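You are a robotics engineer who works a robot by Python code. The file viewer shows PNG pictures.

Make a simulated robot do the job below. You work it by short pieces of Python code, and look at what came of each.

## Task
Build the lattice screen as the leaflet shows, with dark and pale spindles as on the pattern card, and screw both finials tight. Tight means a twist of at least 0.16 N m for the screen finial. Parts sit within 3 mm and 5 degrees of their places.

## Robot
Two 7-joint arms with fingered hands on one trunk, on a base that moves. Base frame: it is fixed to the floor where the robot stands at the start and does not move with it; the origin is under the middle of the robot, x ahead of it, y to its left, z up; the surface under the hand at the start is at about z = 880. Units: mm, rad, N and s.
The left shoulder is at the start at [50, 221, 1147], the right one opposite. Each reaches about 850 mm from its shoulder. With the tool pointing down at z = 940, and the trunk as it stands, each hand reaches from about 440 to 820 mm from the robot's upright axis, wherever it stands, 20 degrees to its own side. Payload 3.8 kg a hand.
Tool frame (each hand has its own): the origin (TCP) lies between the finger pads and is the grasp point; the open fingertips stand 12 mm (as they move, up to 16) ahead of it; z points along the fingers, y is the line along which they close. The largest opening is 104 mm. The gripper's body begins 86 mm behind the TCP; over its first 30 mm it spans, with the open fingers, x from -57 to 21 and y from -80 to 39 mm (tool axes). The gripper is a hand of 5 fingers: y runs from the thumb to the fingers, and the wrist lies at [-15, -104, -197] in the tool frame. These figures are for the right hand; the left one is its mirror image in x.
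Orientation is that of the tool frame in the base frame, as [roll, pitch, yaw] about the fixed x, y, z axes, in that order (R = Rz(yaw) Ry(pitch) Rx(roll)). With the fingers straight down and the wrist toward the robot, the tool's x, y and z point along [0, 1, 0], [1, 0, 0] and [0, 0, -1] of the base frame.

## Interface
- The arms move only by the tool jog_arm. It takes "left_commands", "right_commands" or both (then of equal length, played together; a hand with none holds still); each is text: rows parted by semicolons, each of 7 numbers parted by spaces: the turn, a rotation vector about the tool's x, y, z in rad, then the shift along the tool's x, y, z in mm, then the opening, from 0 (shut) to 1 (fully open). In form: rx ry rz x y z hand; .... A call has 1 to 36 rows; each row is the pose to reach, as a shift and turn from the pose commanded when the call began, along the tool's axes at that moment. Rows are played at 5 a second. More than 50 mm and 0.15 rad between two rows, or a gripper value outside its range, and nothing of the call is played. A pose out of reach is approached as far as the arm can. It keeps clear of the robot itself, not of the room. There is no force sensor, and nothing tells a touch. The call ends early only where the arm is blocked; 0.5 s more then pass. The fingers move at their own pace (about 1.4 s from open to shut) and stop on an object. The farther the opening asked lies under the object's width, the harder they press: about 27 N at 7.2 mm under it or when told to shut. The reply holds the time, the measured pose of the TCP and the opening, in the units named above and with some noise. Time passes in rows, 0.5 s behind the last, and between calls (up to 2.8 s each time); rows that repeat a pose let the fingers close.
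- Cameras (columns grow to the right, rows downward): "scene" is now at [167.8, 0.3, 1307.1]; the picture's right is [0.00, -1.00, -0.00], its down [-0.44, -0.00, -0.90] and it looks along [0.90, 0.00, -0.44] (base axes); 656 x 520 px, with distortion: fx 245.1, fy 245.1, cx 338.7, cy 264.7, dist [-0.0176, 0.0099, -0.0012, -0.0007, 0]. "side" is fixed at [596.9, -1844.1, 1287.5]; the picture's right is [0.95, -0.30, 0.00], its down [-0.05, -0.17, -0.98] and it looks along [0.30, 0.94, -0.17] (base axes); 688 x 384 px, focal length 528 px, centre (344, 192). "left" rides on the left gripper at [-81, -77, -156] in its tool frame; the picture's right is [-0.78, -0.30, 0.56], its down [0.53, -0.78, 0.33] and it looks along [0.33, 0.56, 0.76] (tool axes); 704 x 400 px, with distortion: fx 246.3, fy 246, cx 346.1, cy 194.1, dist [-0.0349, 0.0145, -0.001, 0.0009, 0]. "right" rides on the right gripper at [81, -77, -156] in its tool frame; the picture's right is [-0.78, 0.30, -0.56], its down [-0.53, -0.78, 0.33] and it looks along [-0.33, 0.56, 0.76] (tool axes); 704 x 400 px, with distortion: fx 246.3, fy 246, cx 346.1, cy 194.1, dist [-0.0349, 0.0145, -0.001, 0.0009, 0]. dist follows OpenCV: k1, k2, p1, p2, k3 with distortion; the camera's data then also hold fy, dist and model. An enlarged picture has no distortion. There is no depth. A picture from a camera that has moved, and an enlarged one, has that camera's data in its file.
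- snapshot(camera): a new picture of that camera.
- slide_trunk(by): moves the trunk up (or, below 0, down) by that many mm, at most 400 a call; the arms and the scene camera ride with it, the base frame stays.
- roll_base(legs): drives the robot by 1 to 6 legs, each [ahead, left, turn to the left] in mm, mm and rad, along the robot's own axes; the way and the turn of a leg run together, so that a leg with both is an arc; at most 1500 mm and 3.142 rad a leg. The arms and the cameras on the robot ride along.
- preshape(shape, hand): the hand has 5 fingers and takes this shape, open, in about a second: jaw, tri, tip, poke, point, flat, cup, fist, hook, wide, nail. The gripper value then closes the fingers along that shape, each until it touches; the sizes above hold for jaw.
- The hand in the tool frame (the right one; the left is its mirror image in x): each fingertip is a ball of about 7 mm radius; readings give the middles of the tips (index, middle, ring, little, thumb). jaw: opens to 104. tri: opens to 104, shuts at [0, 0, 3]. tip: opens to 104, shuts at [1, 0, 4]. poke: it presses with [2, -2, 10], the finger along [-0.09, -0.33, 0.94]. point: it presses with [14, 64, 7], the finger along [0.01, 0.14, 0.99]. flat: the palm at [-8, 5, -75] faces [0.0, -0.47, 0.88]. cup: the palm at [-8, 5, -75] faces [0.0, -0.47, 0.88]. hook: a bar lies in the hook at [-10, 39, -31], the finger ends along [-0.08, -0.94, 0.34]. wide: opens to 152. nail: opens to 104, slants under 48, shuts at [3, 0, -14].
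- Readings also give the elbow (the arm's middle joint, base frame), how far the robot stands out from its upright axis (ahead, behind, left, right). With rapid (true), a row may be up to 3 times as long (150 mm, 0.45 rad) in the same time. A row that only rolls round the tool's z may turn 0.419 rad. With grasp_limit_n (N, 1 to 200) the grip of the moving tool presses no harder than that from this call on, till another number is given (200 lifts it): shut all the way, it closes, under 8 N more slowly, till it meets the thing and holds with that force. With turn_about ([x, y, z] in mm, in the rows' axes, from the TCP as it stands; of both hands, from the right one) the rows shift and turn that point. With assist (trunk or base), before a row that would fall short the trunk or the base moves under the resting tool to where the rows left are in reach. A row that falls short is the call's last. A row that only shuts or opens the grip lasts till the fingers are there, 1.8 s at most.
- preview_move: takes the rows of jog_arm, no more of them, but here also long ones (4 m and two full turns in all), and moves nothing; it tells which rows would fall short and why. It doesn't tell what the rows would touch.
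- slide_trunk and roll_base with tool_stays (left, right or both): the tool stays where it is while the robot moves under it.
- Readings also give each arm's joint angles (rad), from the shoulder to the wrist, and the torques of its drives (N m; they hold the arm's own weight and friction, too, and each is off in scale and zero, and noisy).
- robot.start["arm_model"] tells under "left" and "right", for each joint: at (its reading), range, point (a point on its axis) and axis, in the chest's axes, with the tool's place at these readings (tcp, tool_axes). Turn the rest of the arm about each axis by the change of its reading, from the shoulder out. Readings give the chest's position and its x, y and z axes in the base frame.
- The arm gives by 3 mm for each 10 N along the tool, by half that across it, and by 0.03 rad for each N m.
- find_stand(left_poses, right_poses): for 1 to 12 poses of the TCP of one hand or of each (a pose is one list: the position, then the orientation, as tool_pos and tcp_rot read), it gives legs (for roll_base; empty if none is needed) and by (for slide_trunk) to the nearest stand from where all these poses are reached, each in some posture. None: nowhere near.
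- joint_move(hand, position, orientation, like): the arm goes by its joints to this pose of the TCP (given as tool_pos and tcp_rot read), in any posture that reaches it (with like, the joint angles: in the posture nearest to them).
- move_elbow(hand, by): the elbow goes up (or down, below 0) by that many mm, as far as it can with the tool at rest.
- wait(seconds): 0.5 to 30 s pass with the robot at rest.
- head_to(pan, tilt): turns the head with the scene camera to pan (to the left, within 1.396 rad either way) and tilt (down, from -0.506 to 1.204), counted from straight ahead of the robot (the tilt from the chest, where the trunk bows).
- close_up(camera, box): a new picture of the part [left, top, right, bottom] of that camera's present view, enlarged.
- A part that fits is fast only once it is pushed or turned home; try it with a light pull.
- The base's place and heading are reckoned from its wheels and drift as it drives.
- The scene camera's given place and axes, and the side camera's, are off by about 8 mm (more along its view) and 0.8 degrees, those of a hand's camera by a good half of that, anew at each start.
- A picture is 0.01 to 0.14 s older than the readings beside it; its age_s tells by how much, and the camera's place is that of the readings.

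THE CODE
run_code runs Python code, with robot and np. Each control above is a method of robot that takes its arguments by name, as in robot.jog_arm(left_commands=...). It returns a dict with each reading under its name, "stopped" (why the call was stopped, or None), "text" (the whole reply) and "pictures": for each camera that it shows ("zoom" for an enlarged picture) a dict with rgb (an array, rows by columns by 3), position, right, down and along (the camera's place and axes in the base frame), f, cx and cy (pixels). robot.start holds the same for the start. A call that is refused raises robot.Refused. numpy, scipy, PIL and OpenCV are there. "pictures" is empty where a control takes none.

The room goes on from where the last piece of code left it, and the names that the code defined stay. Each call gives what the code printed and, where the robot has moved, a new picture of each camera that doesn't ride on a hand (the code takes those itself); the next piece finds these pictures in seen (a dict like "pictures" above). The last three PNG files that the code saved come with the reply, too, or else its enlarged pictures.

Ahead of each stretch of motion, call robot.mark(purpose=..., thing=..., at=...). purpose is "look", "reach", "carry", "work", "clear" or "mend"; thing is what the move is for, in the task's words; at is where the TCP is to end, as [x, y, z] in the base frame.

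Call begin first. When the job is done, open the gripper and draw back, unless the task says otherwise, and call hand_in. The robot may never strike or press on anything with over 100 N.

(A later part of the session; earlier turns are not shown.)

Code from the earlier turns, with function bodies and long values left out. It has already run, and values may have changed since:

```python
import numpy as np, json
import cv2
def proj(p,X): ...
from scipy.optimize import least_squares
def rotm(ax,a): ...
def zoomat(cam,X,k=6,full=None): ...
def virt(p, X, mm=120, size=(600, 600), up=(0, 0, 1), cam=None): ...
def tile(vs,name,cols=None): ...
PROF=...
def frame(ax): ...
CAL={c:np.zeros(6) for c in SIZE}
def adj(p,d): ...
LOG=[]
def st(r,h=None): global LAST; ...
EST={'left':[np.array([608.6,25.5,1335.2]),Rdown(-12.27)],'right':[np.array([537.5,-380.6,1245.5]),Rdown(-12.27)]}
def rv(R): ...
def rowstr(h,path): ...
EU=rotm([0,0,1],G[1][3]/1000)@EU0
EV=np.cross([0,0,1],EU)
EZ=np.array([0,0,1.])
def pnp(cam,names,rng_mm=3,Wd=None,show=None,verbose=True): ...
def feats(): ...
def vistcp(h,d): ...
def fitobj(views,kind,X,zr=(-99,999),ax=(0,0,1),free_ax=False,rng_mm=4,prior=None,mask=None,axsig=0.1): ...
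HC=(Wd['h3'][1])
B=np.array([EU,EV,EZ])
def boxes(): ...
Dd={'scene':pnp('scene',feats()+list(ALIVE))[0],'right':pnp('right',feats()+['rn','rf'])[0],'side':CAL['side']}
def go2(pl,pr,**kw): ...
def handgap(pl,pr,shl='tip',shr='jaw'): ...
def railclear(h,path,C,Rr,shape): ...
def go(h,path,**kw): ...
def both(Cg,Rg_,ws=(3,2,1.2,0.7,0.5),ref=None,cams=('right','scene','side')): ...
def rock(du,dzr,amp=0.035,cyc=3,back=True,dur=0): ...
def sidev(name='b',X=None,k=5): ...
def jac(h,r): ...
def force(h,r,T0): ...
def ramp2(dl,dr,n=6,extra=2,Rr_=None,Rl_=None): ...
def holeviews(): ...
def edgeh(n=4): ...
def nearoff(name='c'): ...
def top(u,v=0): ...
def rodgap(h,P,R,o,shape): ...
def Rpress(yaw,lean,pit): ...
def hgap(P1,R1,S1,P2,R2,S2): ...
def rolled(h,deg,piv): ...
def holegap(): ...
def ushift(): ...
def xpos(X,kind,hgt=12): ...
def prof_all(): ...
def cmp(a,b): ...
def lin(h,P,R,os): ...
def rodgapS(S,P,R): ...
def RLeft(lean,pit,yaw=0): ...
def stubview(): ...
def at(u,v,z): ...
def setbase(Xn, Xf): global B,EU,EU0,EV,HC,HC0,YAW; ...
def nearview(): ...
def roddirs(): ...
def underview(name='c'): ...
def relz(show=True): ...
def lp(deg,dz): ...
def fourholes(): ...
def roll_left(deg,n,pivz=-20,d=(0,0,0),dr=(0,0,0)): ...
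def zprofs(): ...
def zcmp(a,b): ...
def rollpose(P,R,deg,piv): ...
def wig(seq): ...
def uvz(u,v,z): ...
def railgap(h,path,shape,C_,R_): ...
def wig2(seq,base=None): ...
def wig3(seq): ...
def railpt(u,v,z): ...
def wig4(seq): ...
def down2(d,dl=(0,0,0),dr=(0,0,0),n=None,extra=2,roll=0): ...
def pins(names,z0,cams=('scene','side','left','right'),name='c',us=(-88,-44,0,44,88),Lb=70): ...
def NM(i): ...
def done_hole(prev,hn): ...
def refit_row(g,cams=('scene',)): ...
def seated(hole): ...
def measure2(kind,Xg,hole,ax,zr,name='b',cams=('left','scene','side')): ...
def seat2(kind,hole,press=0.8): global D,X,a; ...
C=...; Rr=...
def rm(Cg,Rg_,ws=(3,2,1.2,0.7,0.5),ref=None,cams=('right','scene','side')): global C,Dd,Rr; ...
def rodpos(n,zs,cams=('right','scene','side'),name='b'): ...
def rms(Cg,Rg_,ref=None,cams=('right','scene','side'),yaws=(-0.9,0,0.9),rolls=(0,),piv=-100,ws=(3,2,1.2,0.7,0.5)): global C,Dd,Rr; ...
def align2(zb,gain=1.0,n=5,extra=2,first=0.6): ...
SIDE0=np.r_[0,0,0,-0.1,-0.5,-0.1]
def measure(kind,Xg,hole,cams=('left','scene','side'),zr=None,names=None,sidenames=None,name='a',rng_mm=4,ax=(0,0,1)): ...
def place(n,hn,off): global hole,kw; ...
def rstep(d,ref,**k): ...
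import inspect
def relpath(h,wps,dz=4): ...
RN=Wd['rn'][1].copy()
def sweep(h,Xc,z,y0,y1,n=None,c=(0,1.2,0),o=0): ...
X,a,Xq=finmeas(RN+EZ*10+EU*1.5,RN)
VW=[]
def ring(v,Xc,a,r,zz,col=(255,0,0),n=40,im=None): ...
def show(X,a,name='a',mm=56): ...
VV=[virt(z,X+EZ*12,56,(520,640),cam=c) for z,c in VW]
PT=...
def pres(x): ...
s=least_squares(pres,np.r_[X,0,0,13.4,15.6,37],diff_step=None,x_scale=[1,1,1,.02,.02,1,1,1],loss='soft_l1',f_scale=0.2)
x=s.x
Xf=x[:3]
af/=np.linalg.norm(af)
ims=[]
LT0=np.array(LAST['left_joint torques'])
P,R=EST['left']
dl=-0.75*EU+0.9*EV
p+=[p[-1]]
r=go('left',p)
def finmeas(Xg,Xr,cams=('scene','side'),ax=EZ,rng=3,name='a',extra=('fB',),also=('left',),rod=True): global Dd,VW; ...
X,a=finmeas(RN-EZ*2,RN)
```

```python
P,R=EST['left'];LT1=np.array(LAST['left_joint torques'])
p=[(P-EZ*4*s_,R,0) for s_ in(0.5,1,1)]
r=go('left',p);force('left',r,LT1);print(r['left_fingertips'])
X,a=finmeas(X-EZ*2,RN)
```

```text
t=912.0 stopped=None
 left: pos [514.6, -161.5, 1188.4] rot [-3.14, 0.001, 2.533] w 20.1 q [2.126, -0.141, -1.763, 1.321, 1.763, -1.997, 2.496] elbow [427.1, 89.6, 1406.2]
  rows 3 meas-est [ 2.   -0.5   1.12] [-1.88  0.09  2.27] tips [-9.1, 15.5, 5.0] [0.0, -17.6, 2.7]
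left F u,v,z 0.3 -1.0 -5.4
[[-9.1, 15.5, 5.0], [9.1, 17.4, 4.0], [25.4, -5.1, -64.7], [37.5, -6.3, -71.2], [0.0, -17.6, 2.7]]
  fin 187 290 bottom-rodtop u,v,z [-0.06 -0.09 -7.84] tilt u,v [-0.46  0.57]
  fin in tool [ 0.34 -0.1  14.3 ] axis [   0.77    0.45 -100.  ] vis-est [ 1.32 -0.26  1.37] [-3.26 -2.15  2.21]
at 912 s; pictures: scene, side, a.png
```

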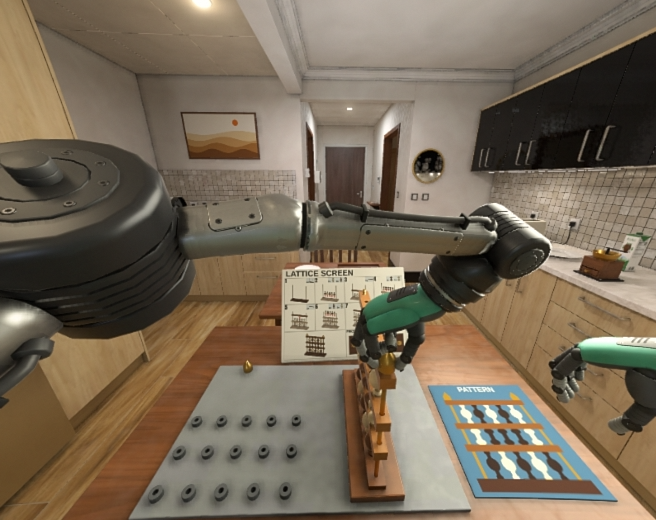

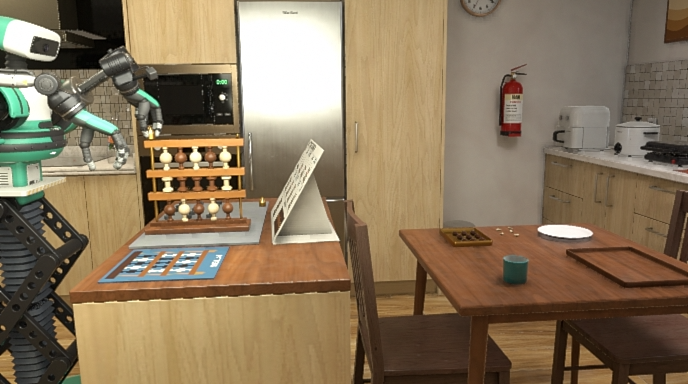

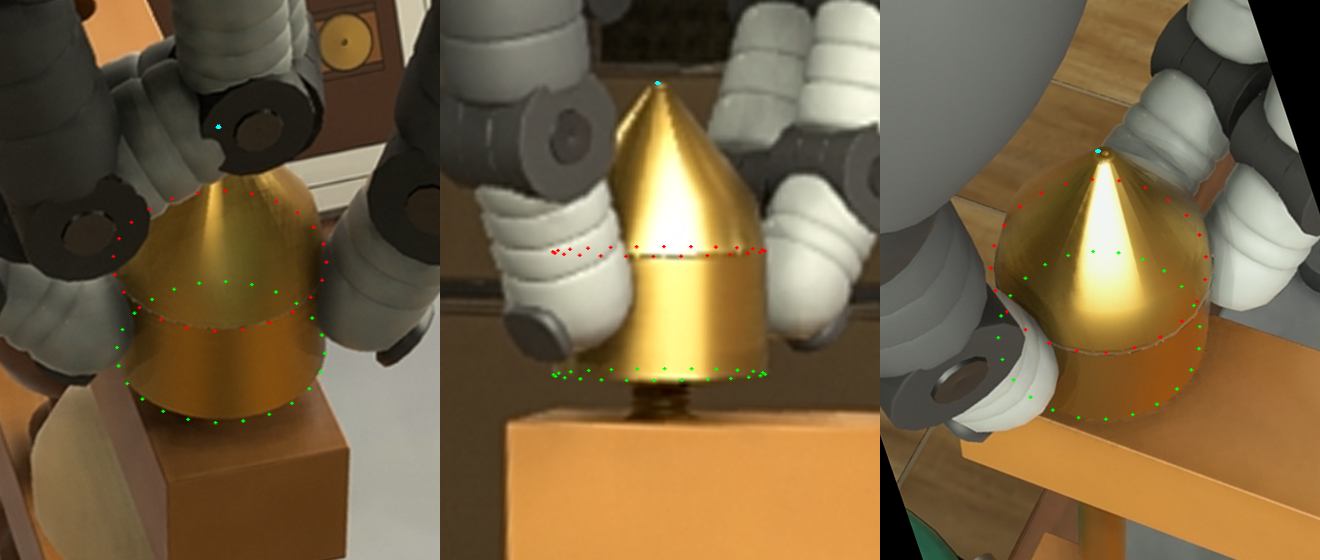

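```python
def yawof(R): return np.degrees(np.arctan2(R[1,1],R[0,1]))
def rollrows(h,deg,o,wm=0.28,acc=0.11,dP=np.zeros(3),start=None):
    # deg>0: clockwise from above (about the tool's own z)
    P,R=start or EST[h];A=np.radians(abs(deg));n=2
    while True:
        w=np.array([min(wm,acc*(i+0.8),acc*(n-i-0.2)) for i in range(n)])
        if w.sum()>=A: break
        n+=1
    s=np.cumsum(w)/w.sum();os_=o if hasattr(o,'__len__') else [o]*n
    return [(P+dP*f,R@rotm([0,0,1],np.sign(deg)*A*f),os_[min(i,len(os_)-1)]) for i,f in enumerate(s)]
p=rollrows('left',105,0);print(len(p))
robot.mark(purpose='work',thing='finial',at=[float(x) for x in p[-1][0]])
r=go('left',p);print(r['left_fingertips'],yawof(EST['left'][1]))
X,a=finmeas(X,RN,rng=2)
```

```text
9
t=914.3 stopped=None
 left: pos [514.5, -161.7, 1188.1] rot [3.14, -0.004, 0.699] w 19.3 q [1.997, 0.452, -1.609, 1.925, 1.443, -1.147, 0.92] elbow [467.1, 254.6, 1376.3]
  rows 9 meas-est [ 1.9  -0.7   0.82] [ 1.35 -4.09  0.87] tips [-9.1, 15.5, 5.0] [0.1, -18.8, 2.3]
[[-9.1, 15.5, 5.0], [9.7, 16.6, 4.5], [25.4, -5.1, -64.7], [37.5, -6.3, -71.2], [0.1, -18.8, 2.3]] -50.00000000000001
  fin 185 271 bottom-rodtop u,v,z [ 0.08 -0.2  -8.15] tilt u,v [-0.71 -0.13]
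  fin in tool [ 0.05  0.14 14.84] axis [  -0.79   -0.55 -100.  ] vis-est [ 0.96 -0.31  1.58] [-1.08 -2.98  2.31]
at 914 s; pictures: scene, side, a.png
```

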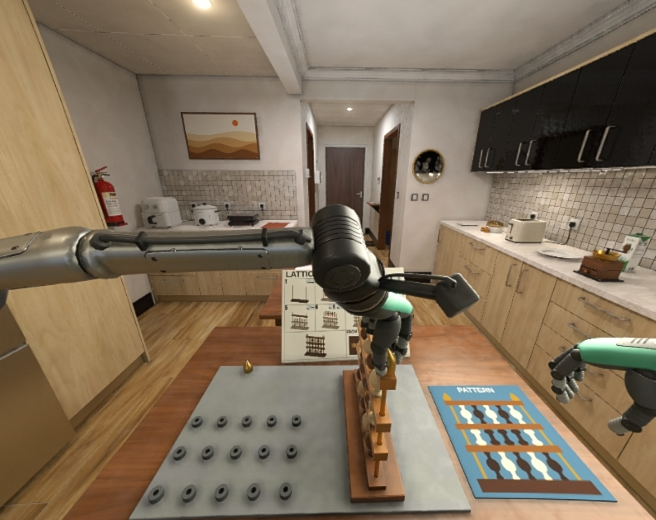

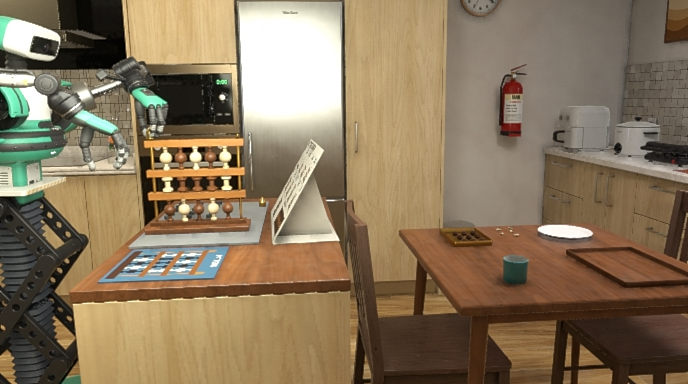

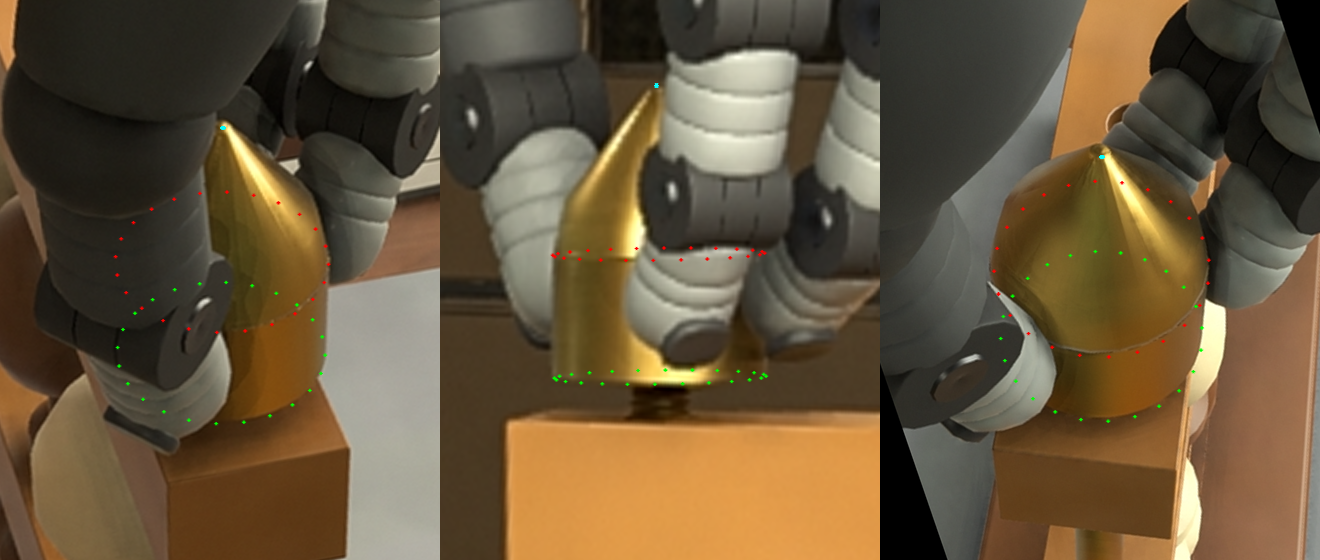

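```python
p=rollrows('left',115,0);print(len(p),robot.preview_move(left_commands=rowstr('left',p))['text'][:200])
r=go('left',p);print(r['left_fingertips'],yawof(EST['left'][1]),r['left_joint torques'])
X,a=finmeas(X,RN,rng=2);ZLOG=[(0,-7.84),(105,-8.15),(220,(X-RN)[2])]
```

```text
10 every row is in reach
left fingertips at the last pose, as now bent (base frame): [[497.0, -156.0, 1183.0], [502.0, -174.0, 1183.0], [526.0, -184.0, 1252.0], [530.0, -195.0, 1258.0], [533.0, -156.0, 1
t=916.9 stopped=None
 left: pos [514.4, -159.6, 1189.5] rot [3.138, 0.002, -1.304] w 18.7 q [1.688, 0.052, -1.302, 1.04, 2.176, -1.85, -1.478] elbow [479.6, 136.6, 1300.9]
  rows 10 meas-est [1.8  1.4  2.22] [0.99 3.99 5.  ] tips [-9.3, 15.2, 3.3] [-1.5, -19.1, 3.7]
[[-9.3, 15.2, 3.3], [9.7, 16.6, 4.5], [25.4, -5.1, -64.7], [37.5, -6.3, -71.2], [-1.5, -19.1, 3.7]] -165.00000000000003 [16.34, -0.46, 6.65, 0.84, 0.67, 0.15, -0.1]
  fin 163 280 bottom-rodtop u,v,z [-0.18  0.05 -8.52] tilt u,v [0.06 0.55]
  fin in tool [ 0.45 -0.29 14.44] axis [  -0.95   -0.21 -100.  ] vis-est [0.47 0.16 0.81] [0.5  3.34 5.45]
at 917 s; pictures: scene, side, a.png
```

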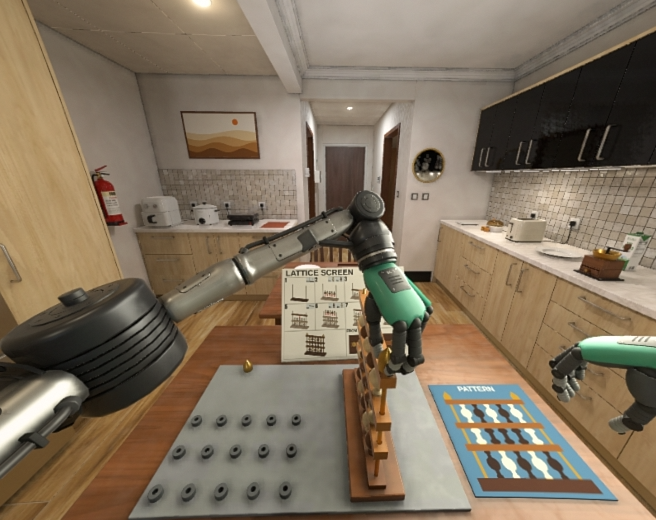

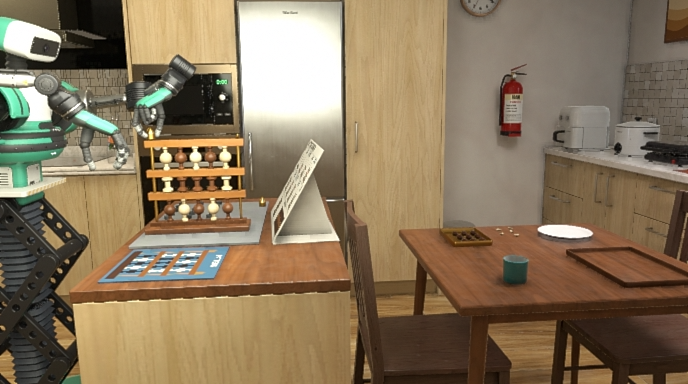

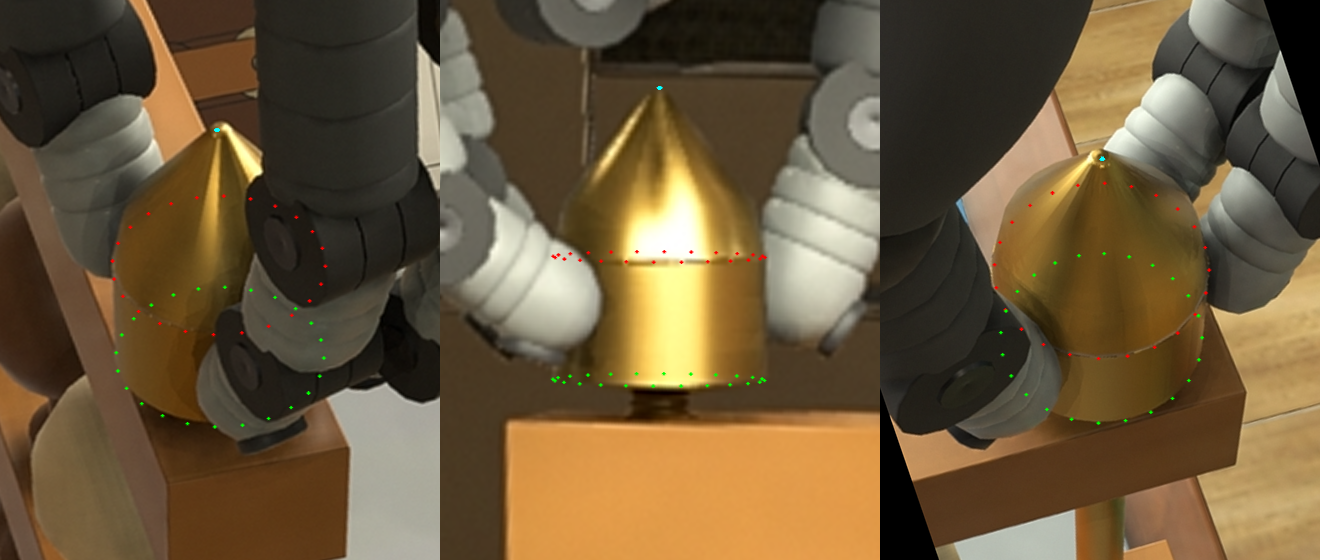

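```python
def cycle(h,back,fwd,dz=0,dxy=np.zeros(3),oo=0.44,wm=0.32):
    P,R=EST[h];p=[(P,R,oo)]
    b=rollrows(h,-back,oo,wm=0.40,acc=0.16);sh=np.array(dxy)-EZ*dz
    p+=[(P+sh,R_,o) for _,R_,o in b];p+=[(p[-1][0],p[-1][1],0.0)]
    if fwd: p+=rollrows(h,fwd,0.0,wm=wm,acc=0.12,start=(p[-1][0],p[-1][1]))
    return p
p=cycle('left',220,220);print(len(p),robot.preview_move(left_commands=rowstr('left',p))['text'][:100])
r=go('left',p);print(r['left_fingertips'],yawof(EST['left'][1]),r['left_joint torques'])
X,a=finmeas(X-EZ*0.7,RN,rng=2);ZLOG.append((440,(X-RN)[2]))
```

```text
29 left hand would fall short: row 11, 12, 13, 14, 15, 16, 17, 18 (row 11: joint 5, 6 at its end (1 is 
t=925.8 stopped=None
 left: pos [514.2, -162.0, 1188.2] rot [3.136, 0.0, -1.307] w 16.8 q [1.693, 0.056, -1.326, 1.045, 2.196, -1.834, -1.491] elbow [479.0, 137.4, 1301.5]
  rows 29 meas-est [ 1.6  -1.    0.92] [-1.45  5.4   2.  ] tips [-9.1, 13.8, 4.0] [-0.2, -20.0, 3.1]
[[-9.1, 13.8, 4.0], [9.0, 15.6, 4.7], [25.4, -5.1, -64.7], [37.0, -5.0, -70.0], [-0.2, -20.0, 3.1]] -165.00000000000003 [17.14, -0.93, 6.52, 1.31, 1.05, -0.08, 0.0]
  fin 178 275 bottom-rodtop u,v,z [-0.16  0.21 -9.28] tilt u,v [-0.68 -0.07]
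  fin in tool [-0.15 -1.43 14.84] axis [ -0.39   1.92 -99.98] vis-est [-0.19 -0.68  0.47] [-2.34  7.67  5.56]
at 926 s; pictures: scene, side, a.png
```

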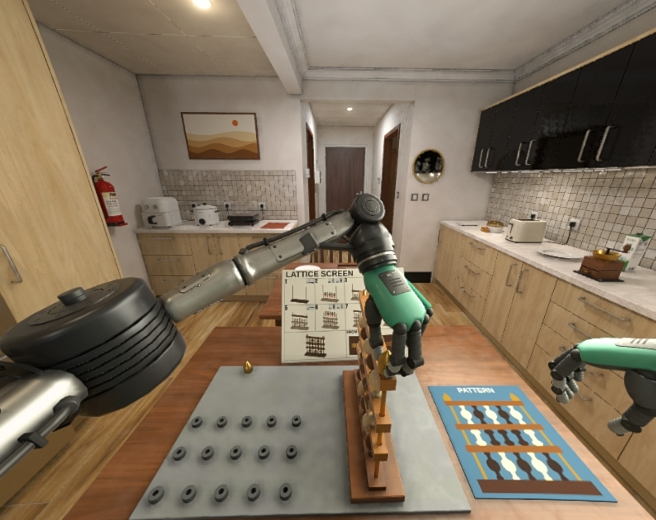

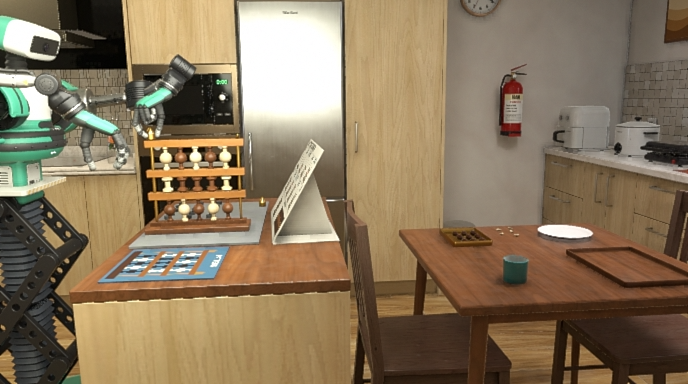

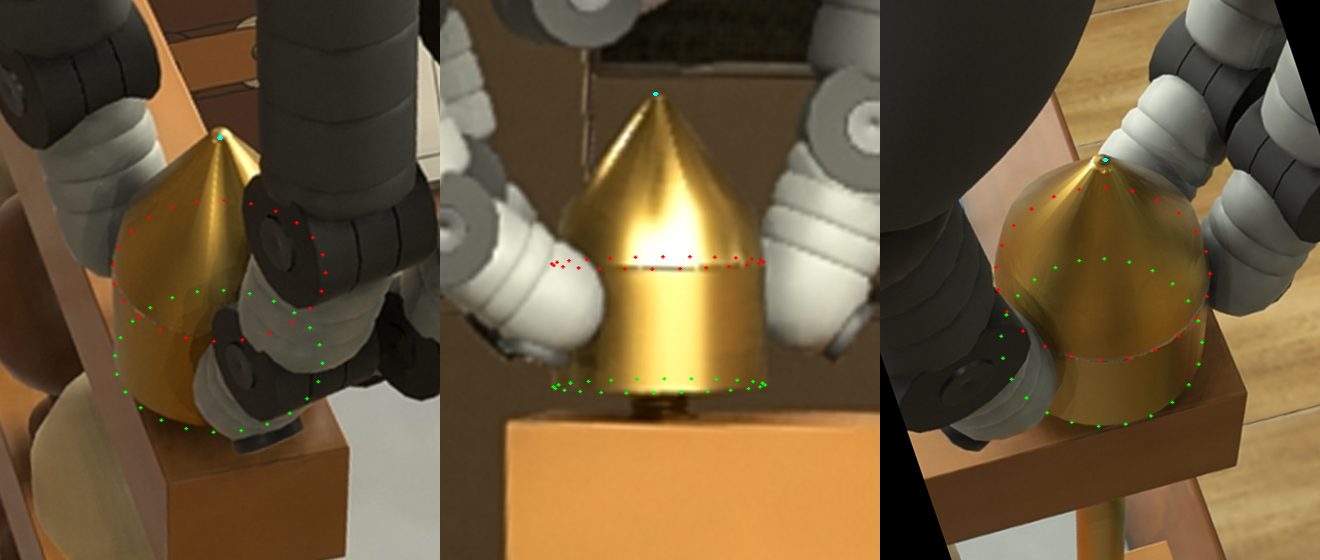

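```python
for bk in(220,210,200,190):
    p=cycle('left',bk,bk,dz=0.8);print(bk,len(p),robot.preview_move(left_commands=rowstr('left',p))['text'].split('\n')[0])
print(LAST['text'])
```

```text
220 29 left hand would fall short: row 11, 12, 13, 14, 15, 16, 17, 18 (row 11: joint 5, 6 at its end (1 is at the shoulder); short by 1.0 mm and 2.182 rad; another posture of the arm reaches the last pose; with assist the robot looks for a place from which the rows are in reach)
210 28 left hand would fall short: row 11, 12, 13, 14, 15, 16, 17 (row 11: joint 5, 6 at its end (1 is at the shoulder); short by 1.0 mm and 2.339 rad; another posture of the arm reaches the last pose; with assist the robot looks for a place from which the rows are in reach)
200 26 left hand would fall short: row 11, 12, 13, 14, 15, 16 (row 11: joint 5, 6 at its end (1 is at the shoulder); short by 1.0 mm and 2.269 rad; another posture of the arm reaches the last pose; with assist the robot looks for a place from which the rows are in reach)
190 26 left hand would fall short: row 11, 12, 13, 14, 15 (row 11: joint 5, 6 at its end (1 is at the shoulder); short by 1.0 mm and 2.443 rad; another posture of the arm reaches the last pose; with assist the robot looks for a place from which the rows are in reach)
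clock: 925.8
left_tool_pos: [514.2, -162.0, 1188.2]
left_tcp_rot: [3.136, 0.0, -1.307]
left_grip_width: 16.8
left_shape: tri
left_fingertips: [[-9.1, 13.8, 4.0], [9.0, 15.6, 4.7], [25.4, -5.1, -64.7], [37.0, -5.0, -70.0], [-0.2, -20.0, 3.1]]
left_joint angles: [1.693, 0.056, -1.326, 1.045, 2.196, -1.834, -1.491]
left_joint torques: [17.14, -0.93, 6.52, 1.31, 1.05, -0.08, 0.0]
left_elbow: [479.0, 137.4, 1301.5]
right_tool_pos: [417.5, -436.4, 1131.2]
right_tcp_rot: [-3.14, 0.006, 1.835]
right_grip_width: 40.1
right_shape: jaw
right_fingertips: [[6.4, 27.0, 4.2], [-11.8, 27.0, 3.7], [-27.4, 26.9, 0.3], [-43.2, 29.7, -12.9], [0.3, -27.8, 2.6]]
right_joint angles: [0.827, 1.977, -0.761, 2.175, 1.979, -0.838, -0.234]
right_joint torques: [5.6, 10.13, 9.35, -2.03, 0.13, 0.8, -0.27]
right_elbow: [-10.2, -475.5, 1356.2]
left joints allow a turn about the tool's z of: [0.524, -4.538]
trunk travel left (down, up): [-342.0, 115.0]
robot x, y, heading: [128.7, 4.8, -0.214]
stands out: [572.0, 379.0, 317.0, 567.0]
chest position: [111.5, 4.6, 1271.7]
chest axes: [[0.9765, -0.2126, -0.0363], [0.2127, 0.9771, 0.0], [0.0355, -0.0077, 0.9993]]
head pan, tilt: [0.003, 0.316]
at 926 s; pictures: scene, side
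```

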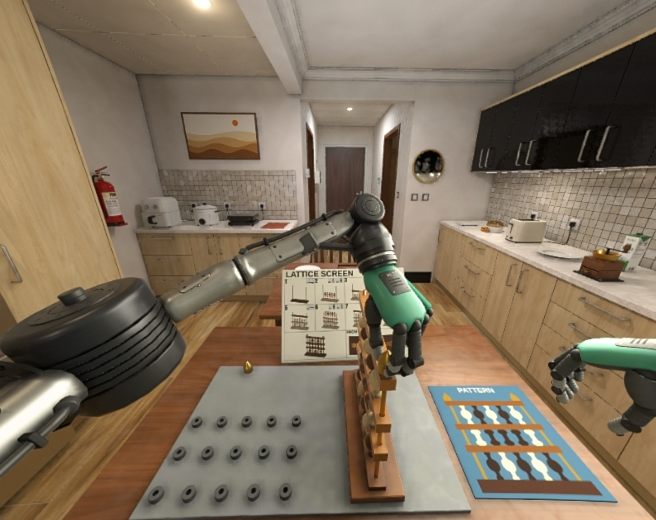

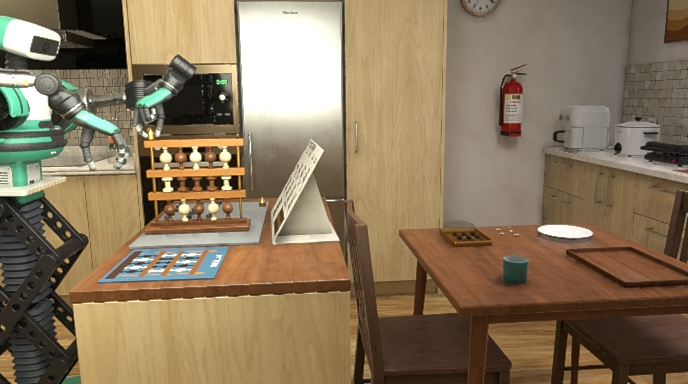

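```python
def rowstr(h,path):
    P0_,R0_=EST[h];out=[];prev=np.zeros(3)
    for P,R,o in path:
        w=rv(R0_.T@R);n=np.linalg.norm(w)
        if n>1e-6:
            w2=w*(1-2*np.pi/n)
            if np.linalg.norm(w2-prev)<np.linalg.norm(w-prev): w=w2
        prev=w;out.append(' '.join(f'{x:.5f}' for x in w)+' '+' '.join(f'{x:.2f}' for x in R0_.T@(P-P0_))+f' {o:.3f}')
    return '; '.join(out)
TURN=440
for bk,fw in((225,230),(230,230)):
    p=cycle('left',bk,fw,dz=0.7);t=robot.preview_move(left_commands=rowstr('left',p))['text'].split('\n')[0];print(len(p),t)
    if not t.startswith('every'): break
    r=go('left',p);print(r['left_fingertips'],yawof(EST['left'][1]),r['left_joint torques'])
    if r['stopped']: break
    TURN+=fw;X,a=finmeas(X-EZ*0.8,RN,rng=2);ZLOG.append((TURN,(X-RN)[2]))
print(ZLOG)
```

```text
29 every row is in reach
t=934.9 stopped=None
 left: pos [514.4, -161.7, 1185.5] rot [3.139, 0.0, -1.387] w 18.2 q [1.684, 0.016, -1.312, 0.991, 2.169, -1.895, -1.567] elbow [475.2, 127.4, 1299.6]
  rows 29 meas-est [ 1.8  -0.7  -1.08] [-0.46  2.55  9.26] tips [-7.9, 16.4, 3.8] [-1.1, -19.6, 3.3]
[[-7.9, 16.4, 3.8], [8.8, 15.7, 3.7], [25.3, -3.5, -64.4], [36.7, -5.9, -70.4], [-1.1, -19.6, 3.3]] -170.0 [16.1, 0.22, 6.16, 1.17, 0.56, 0.26, -0.09]
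  fin 153 261 bottom-rodtop u,v,z [ -0.2   -0.12 -10.14] tilt u,v [-0.63  0.81]
  fin in tool [-0.64  0.17 14.03] axis [ -1.88   0.89 -99.98] vis-est [ 1.33 -0.82 -0.51] [0.85 4.22 7.69]
29 every row is in reach
t=943.6 stopped=None
 left: pos [515.5, -161.3, 1185.7] rot [3.131, -0.004, -1.392] w 16.5 q [1.709, 0.024, -1.351, 0.995, 2.215, -1.878, -1.581] elbow [474.2, 128.8, 1306.0]
  rows 29 meas-est [ 2.9  -0.3  -0.18] [-5.8   9.72  4.24] tips [-8.7, 15.2, 4.9] [-1.1, -19.6, 3.3]
[[-8.7, 15.2, 4.9], [9.1, 14.5, 3.6], [25.2, -5.5, -65.3], [36.7, -5.9, -70.4], [-1.1, -19.6, 3.3]] -170.0 [16.16, -0.42, 5.99, 1.66, 1.12, 0.22, -0.05]
  fin 144 269 bottom-rodtop u,v,z [ -0.45  -0.58 -13.74] tilt u,v [0.58 3.48]
  fin in tool [ 0.07 -1.34 17.16] axis [ -4.7   -1.9  -99.87] vis-est [-0.49 -1.01 -0.26] [-7.89 11.72  5.32]
[(0, -7.84), (105, -8.15), (220, np.float64(-8.52192972930925)), (440, np.float64(-9.279619344530374)), (670, np.float64(-10.138632400459073)), (900, np.float64(-13.738865107559604))]
at 944 s; pictures: scene, side, a.png
```

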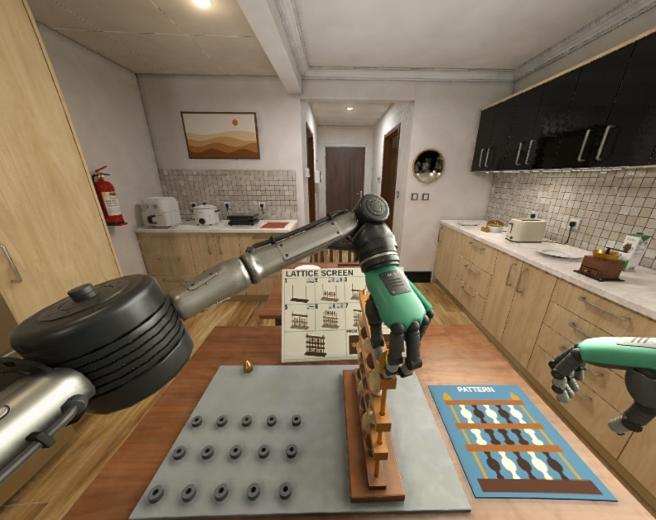

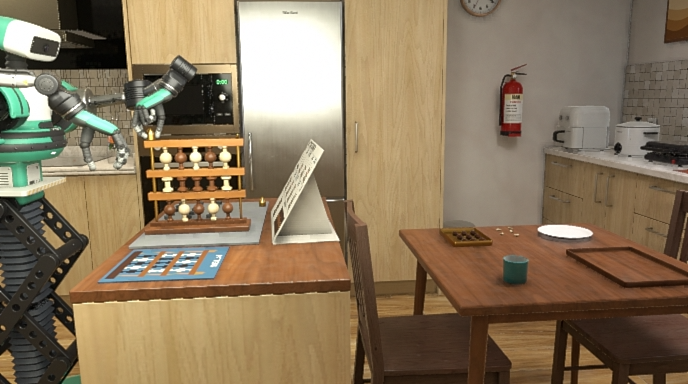

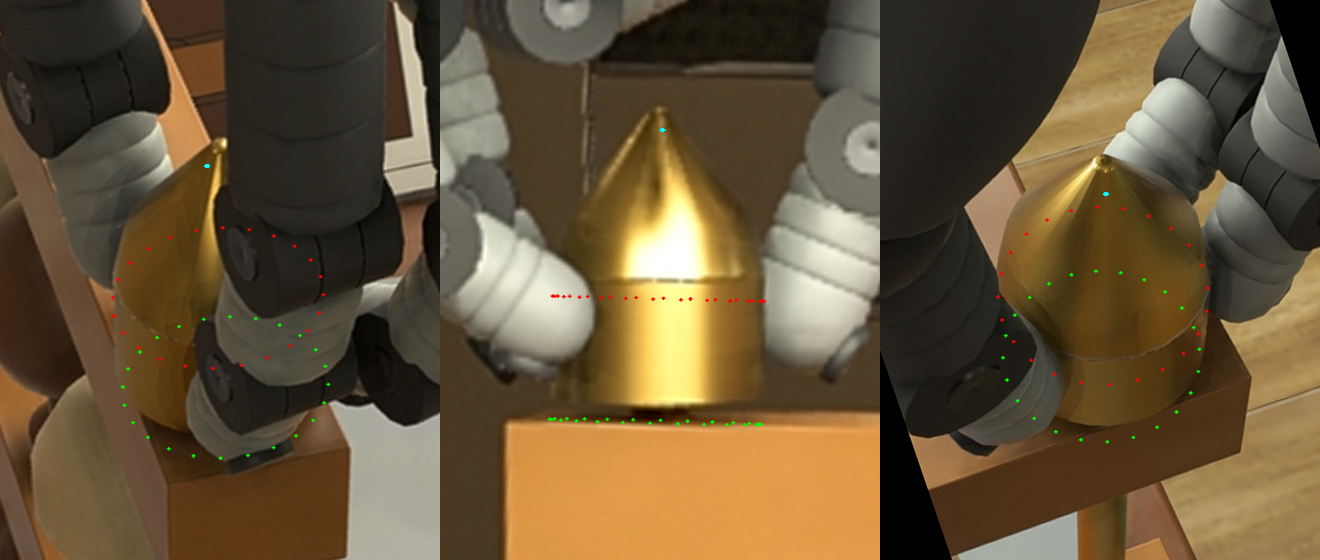

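```python
src=inspect.getsource(finmeas).replace("rng_mm=rng,axsig=0.02)","rng_mm=rng,axsig=0.01,zr=(4,40))").replace("rng_mm=0,axsig=0.02)","rng_mm=0,axsig=0.01,zr=(4,40))");exec(src)
X,a=finmeas(RN-EZ*11,RN,rng=0);ZLOG[-1]=(900,(X-RN)[2])
for bk,fw in((230,230),(230,230)):
    p=cycle('left',bk,fw,dz=0.5);t=robot.preview_move(left_commands=rowstr('left',p))['text'].split('\n')[0];print(len(p),t)
    if not t.startswith('every'): break
    r=go('left',p);print(r['left_fingertips'],yawof(EST['left'][1]),r['left_joint torques'])
    if r['stopped']: break
    z0=X[2];TURN+=fw;X,a=finmeas(X-EZ*0.8,RN,rng=0);ZLOG.append((TURN,(X-RN)[2]))
    if z0-X[2]<0.55: break
print(ZLOG)
```

```text
fin 103 166 bottom-rodtop u,v,z [  0.84  -0.19 -11.94] tilt u,v [-4.64  2.33]
  fin in tool [ 0.19 -2.66 15.35] axis [ -6.2    7.31 -99.54] vis-est [-0.48 -1.01 -0.26] [-7.89 11.72  5.32]
29 every row is in reach
t=952.5 stopped=None
 left: pos [516.4, -160.6, 1184.1] rot [3.133, -0.009, -1.392] w 22.4 q [1.714, 0.024, -1.349, 0.993, 2.213, -1.88, -1.583] elbow [474.9, 127.4, 1306.3]
  rows 29 meas-est [ 3.8   0.4  -1.28] [-10.37   6.88   4.22] tips [-9.0, 16.6, 4.0] [-1.2, -18.2, 2.8]
[[-9.0, 16.6, 4.0], [8.8, 17.3, 3.2], [24.6, -3.7, -65.7], [36.3, -6.4, -70.4], [-1.2, -18.2, 2.8]] -170.0 [16.77, -1.11, 6.97, 1.79, 1.36, 0.39, -0.01]
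  fin 91 161 bottom-rodtop u,v,z [ -0.25   0.27 -12.1 ] tilt u,v [-0.94 -0.19]
  fin in tool [-1.29  1.43 13.98] axis [  0.22   2.86 -99.96] vis-est [ 2.76 -0.44 -1.34] [-7.22 11.07  4.4 ]
[(0, -7.84), (105, -8.15), (220, np.float64(-8.52192972930925)), (440, np.float64(-9.279619344530374)), (670, np.float64(-10.138632400459073)), (900, np.float64(-11.940241146110793)), (1130, np.float64(-12.104958779833169))]
at 953 s; pictures: scene, side, a.png
```

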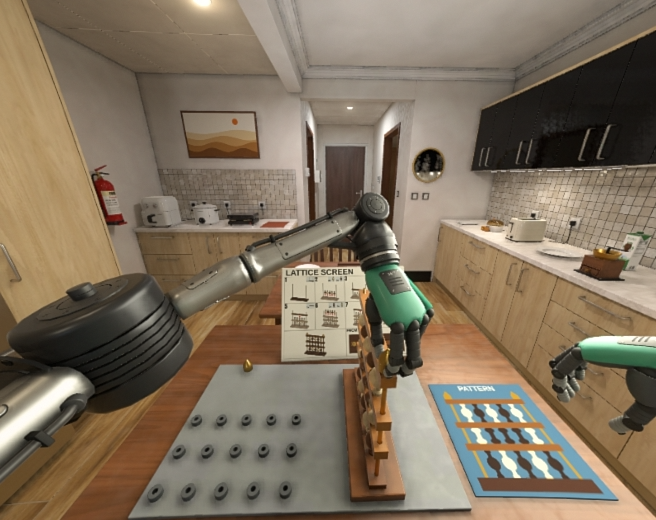

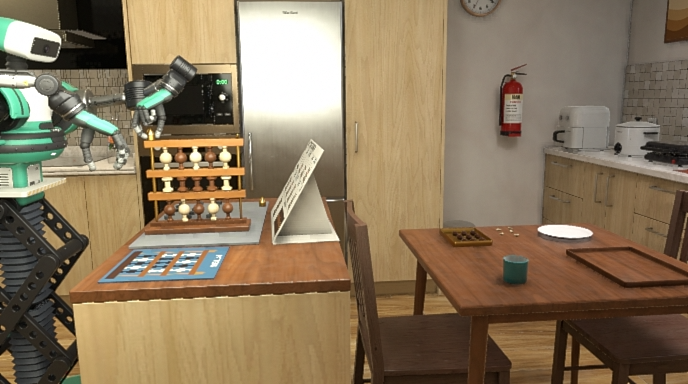

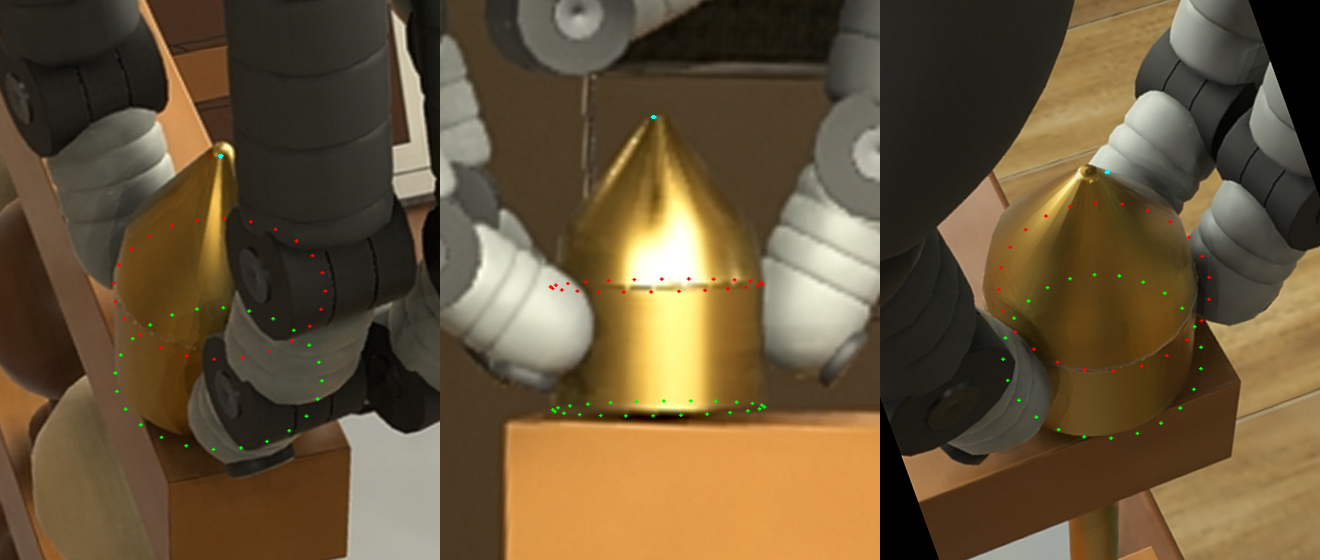

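```python
def sidegap(Xr,name=None,mm=50):
    z=zoomat('side',Xr,k=6);c=adj(z,CAL['side']+SIDE0);v=virt(z,Xr+EZ*5,mm,(500,600),cam=c);g=v['rgb'].astype(float).sum(2)
    s=abs(proj(v,Xr+EZ*1)[1]-proj(v,Xr)[1]);y0=proj(v,Xr)[1];x0=int(proj(v,Xr)[0]);pr=g[:,x0-15:x0+25].mean(1);zs=(y0-np.arange(600))/s
    import scipy.ndimage as nd
    d2=nd.gaussian_filter1d(pr,2.5,order=2);m=(zs>0.5)&(zs<9);zb=zs[m][d2[m].argmax()]
    d1=nd.gaussian_filter1d(g[:,x0+150:x0+230].mean(1),2.5,order=1);m=(zs>-16)&(zs<-11);zr_=zs[m][d1[m].argmax()]
    print('  band line z',round(zb,2),'rail edge z',round(zr_,2),'diff',round(zb-zr_,2));return v['rgb']
i0=sidegap(RN)
p=cycle('left',230,230,dz=0.3,dxy=np.array([-0.8,0,0]));t=robot.preview_move(left_commands=rowstr('left',p))['text'].split('\n')[0];print(len(p),t)
if t.startswith('every'):
    r=go('left',p);print(r['left_fingertips'],yawof(EST['left'][1]),r['left_joint torques']);TURN+=230
    tile([i0,sidegap(RN)],'a')
```

```text
band line z 2.95 rail edge z -14.25 diff 17.2
29 every row is in reach
t=961.4 stopped=None
 left: pos [514.2, -161.3, 1185.6] rot [3.131, -0.003, -1.397] w 20.6 q [1.719, 0.021, -1.353, 0.991, 2.222, -1.883, -1.581] elbow [477.8, 127.1, 1303.2]
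  rows 29 meas-est [ 2.4  -0.3   0.52] [-4.79  9.91 -0.75] tips [-9.2, 15.3, 3.6] [-1.4, -18.7, 3.0]
[[-9.2, 15.3, 3.6], [8.6, 15.9, 3.6], [24.6, -3.7, -65.7], [37.2, -4.1, -71.1], [-1.4, -18.7, 3.0]] -170.0 [16.97, -0.8, 6.58, 1.27, 1.23, 0.3, -0.08]
  band line z 2.37 rail edge z -14.25 diff 16.62
at 961 s; pictures: scene, side, a.png
```

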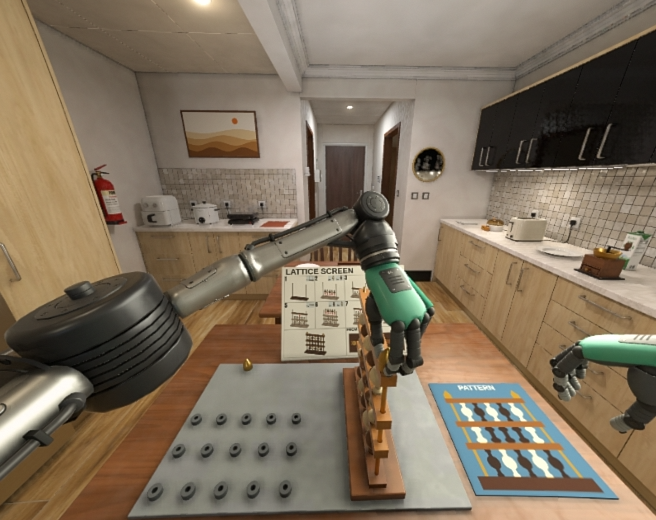

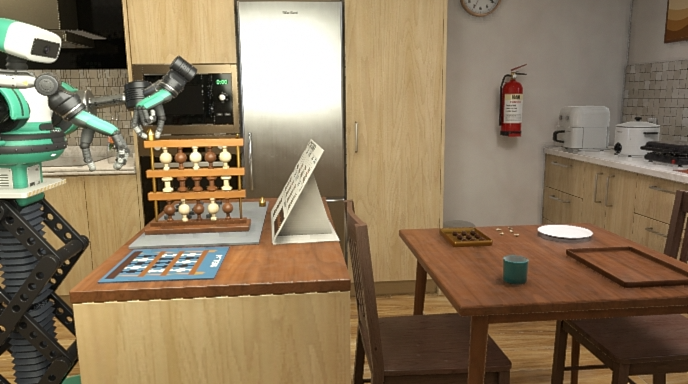

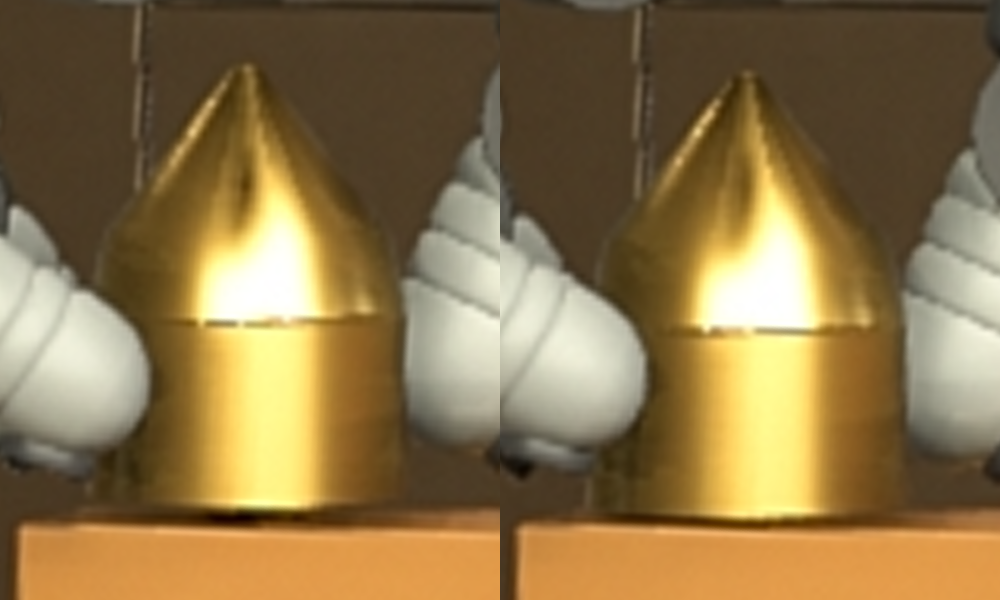

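```python
s_=robot.snapshot(camera='side');print([k for k in s_ if k!='pictures']);print(s_['text'][:600])
Jv,Jw,t=jac('left',LAST);print((Jv@B.T).round(3));print((Jw@B.T).round(2))
for l in LOG[-8:]: print(l['left_joint angles'][6],l['left_joint torques'])
```

```text
['stopped', 'text', 'taken']
taken
[[ 0.08 -0.    0.39]
 [ 0.3   0.37  0.03]
 [-0.03 -0.12  0.3 ]
 [-0.24 -0.08 -0.01]
 [-0.17 -0.08  0.1 ]
 [ 0.07 -0.21 -0.01]
 [-0.02  0.03  0.01]]
[[-0.02 -1.    0.  ]
 [-0.11  0.    0.99]
 [-0.99 -0.   -0.11]
 [ 0.11 -0.22 -0.97]
 [-0.53  0.81 -0.24]
 [-0.73 -0.3   0.61]
 [ 0.57  0.23  0.79]]
2.496 [12.2, 2.71, 5.34, -1.84, 0.24, -0.32, -0.11]
0.92 [12.25, 0.67, 7.33, -1.35, -0.38, 0.65, -0.03]
-1.478 [16.34, -0.46, 6.65, 0.84, 0.67, 0.15, -0.1]
-1.491 [17.14, -0.93, 6.52, 1.31, 1.05, -0.08, 0.0]
-1.567 [16.1, 0.22, 6.16, 1.17, 0.56, 0.26, -0.09]
-1.581 [16.16, -0.42, 5.99, 1.66, 1.12, 0.22, -0.05]
-1.583 [16.77, -1.11, 6.97, 1.79, 1.36, 0.39, -0.01]
-1.581 [16.97, -0.8, 6.58, 1.27, 1.23, 0.3, -0.08]
at 961 s; pictures: none, as the robot has not moved
```

```python
def basepic():
    d=pnp('scene',feats(),verbose=False)[0];Xb=HC-EU*150-EZ*15;z=zoomat('scene',Xb,k=5);v=virt(z,Xb,140,(560,420),cam=adj(z,d));return v['rgb']
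def baseshift(b0,b1):
    g0=cv2.cvtColor(b0,cv2.COLOR_RGB2GRAY).astype(np.float32);g1=cv2.cvtColor(b1,cv2.COLOR_RGB2GRAY).astype(np.float32)
    res=cv2.matchTemplate(g1,g0[120:380,60:500],cv2.TM_CCOEFF_NORMED);y,x=np.unravel_index(res.argmax(),res.shape);print('  base near end shift mm',round((x-60)/3,1),round((y-120)/3,1),round(float(res.max()),2))
BP0=basepic()
p=cycle('left',230,200,dz=0.0,wm=0.25);t=robot.preview_move(left_commands=rowstr('left',p))['text'].split('\n')[0];print(len(p),t)
if t.startswith('every'):
    r=go('left',p);print(r['left_fingertips'],yawof(EST['left'][1]),r['left_joint torques']);TURN+=200
    i1=sidegap(RN);b1=basepic();baseshift(BP0,b1);tile([i1],'a');tile([BP0,b1],'b')
```

```text
30 every row is in reach
t=970.4 stopped=None
 left: pos [508.6, -159.0, 1184.9] rot [3.13, 0.0, -0.868] w 19.3 q [1.682, 0.246, -1.314, 1.323, 2.161, -1.546, -1.058] elbow [491.5, 191.9, 1286.4]
  rows 30 meas-est [-3.2   2.   -0.18] [-7.47  8.86  4.66] tips [-8.8, 11.6, 2.9] [-6.5, -12.1, 2.2]
[[-8.8, 11.6, 2.9], [8.1, 17.0, 4.3], [25.2, -4.8, -66.3], [37.2, -4.1, -71.1], [-6.5, -12.1, 2.2]] -140.00000000000006 [17.25, 1.06, 8.41, -1.72, -0.63, 1.68, -0.46]
  band line z 1.87 rail edge z -12.75 diff 14.61
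  base near end shift mm 3.0 0.3 0.94
at 970 s; pictures: scene, side, a.png, b.png
```

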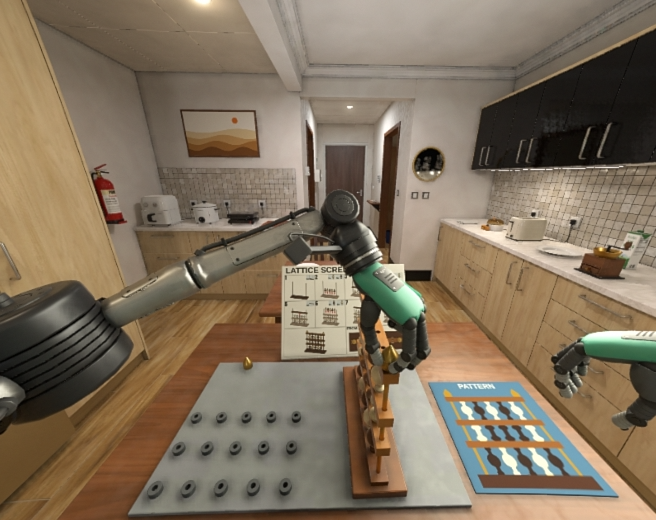

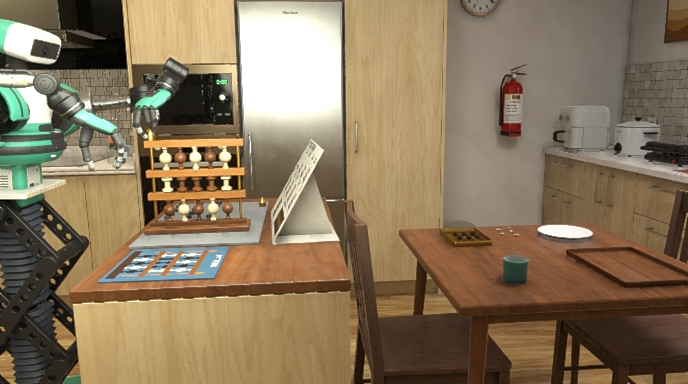

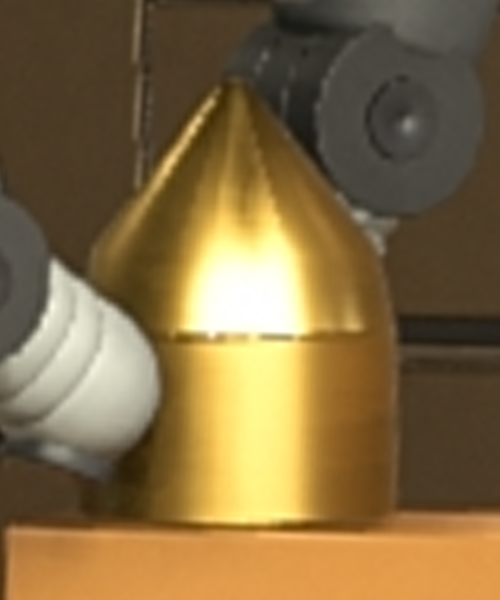

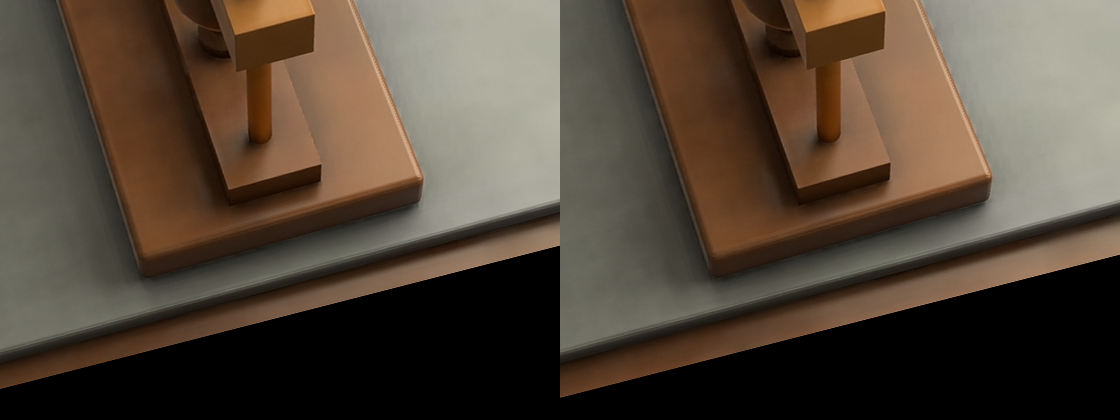

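```python
TQ1=np.array(LAST['left_joint torques']);R_T1=LAST
tile([virt(zoomat(c,RN+EZ*0,k=3.5 if c=='left' else 6),RN,110,(480,520)) for c in('left','scene','side')],'a')
Dd={'scene':pnp('scene',feats())[0],'side':CAL['side']+SIDE0}
rms(HC+EZ*250,B.T,yaws=(-1.5,-0.7,0,0.7,1.5),piv=-128,ref=HC[2]+230,cams=('scene','side'),ws=(5,3,2,1.2,0.7,0.5))
print(B@(C-HC),np.degrees(rv(Rr@B)@B.T))
```

```text
pnp scene 15 noise [-0.21  0.43 -0.4  -1.21  0.7   0.28] med 0.12 bad []
  pnp scene 15 noise [-0.21  0.43 -0.39 -1.21  0.69  0.27] med 0.13 bad []
  rail 355 / 554 near hole-rod [-0.25 -3.35 -0.44] far [ 0.03 -0.21  0.31] roll deg 0.01
   left tips in rail [array([-146.59,    1.48,   12.82]), array([-129.86,   18.43,   13.18])]
   right tips in rail [array([-152.6 , -268.05,  -41.79]), array([-199.32, -297.32,  -39.98])]
[ -0.83  -1.45 249.94] [ 0.01 -0.17  0.7 ]
at 970 s; pictures: a.png
```

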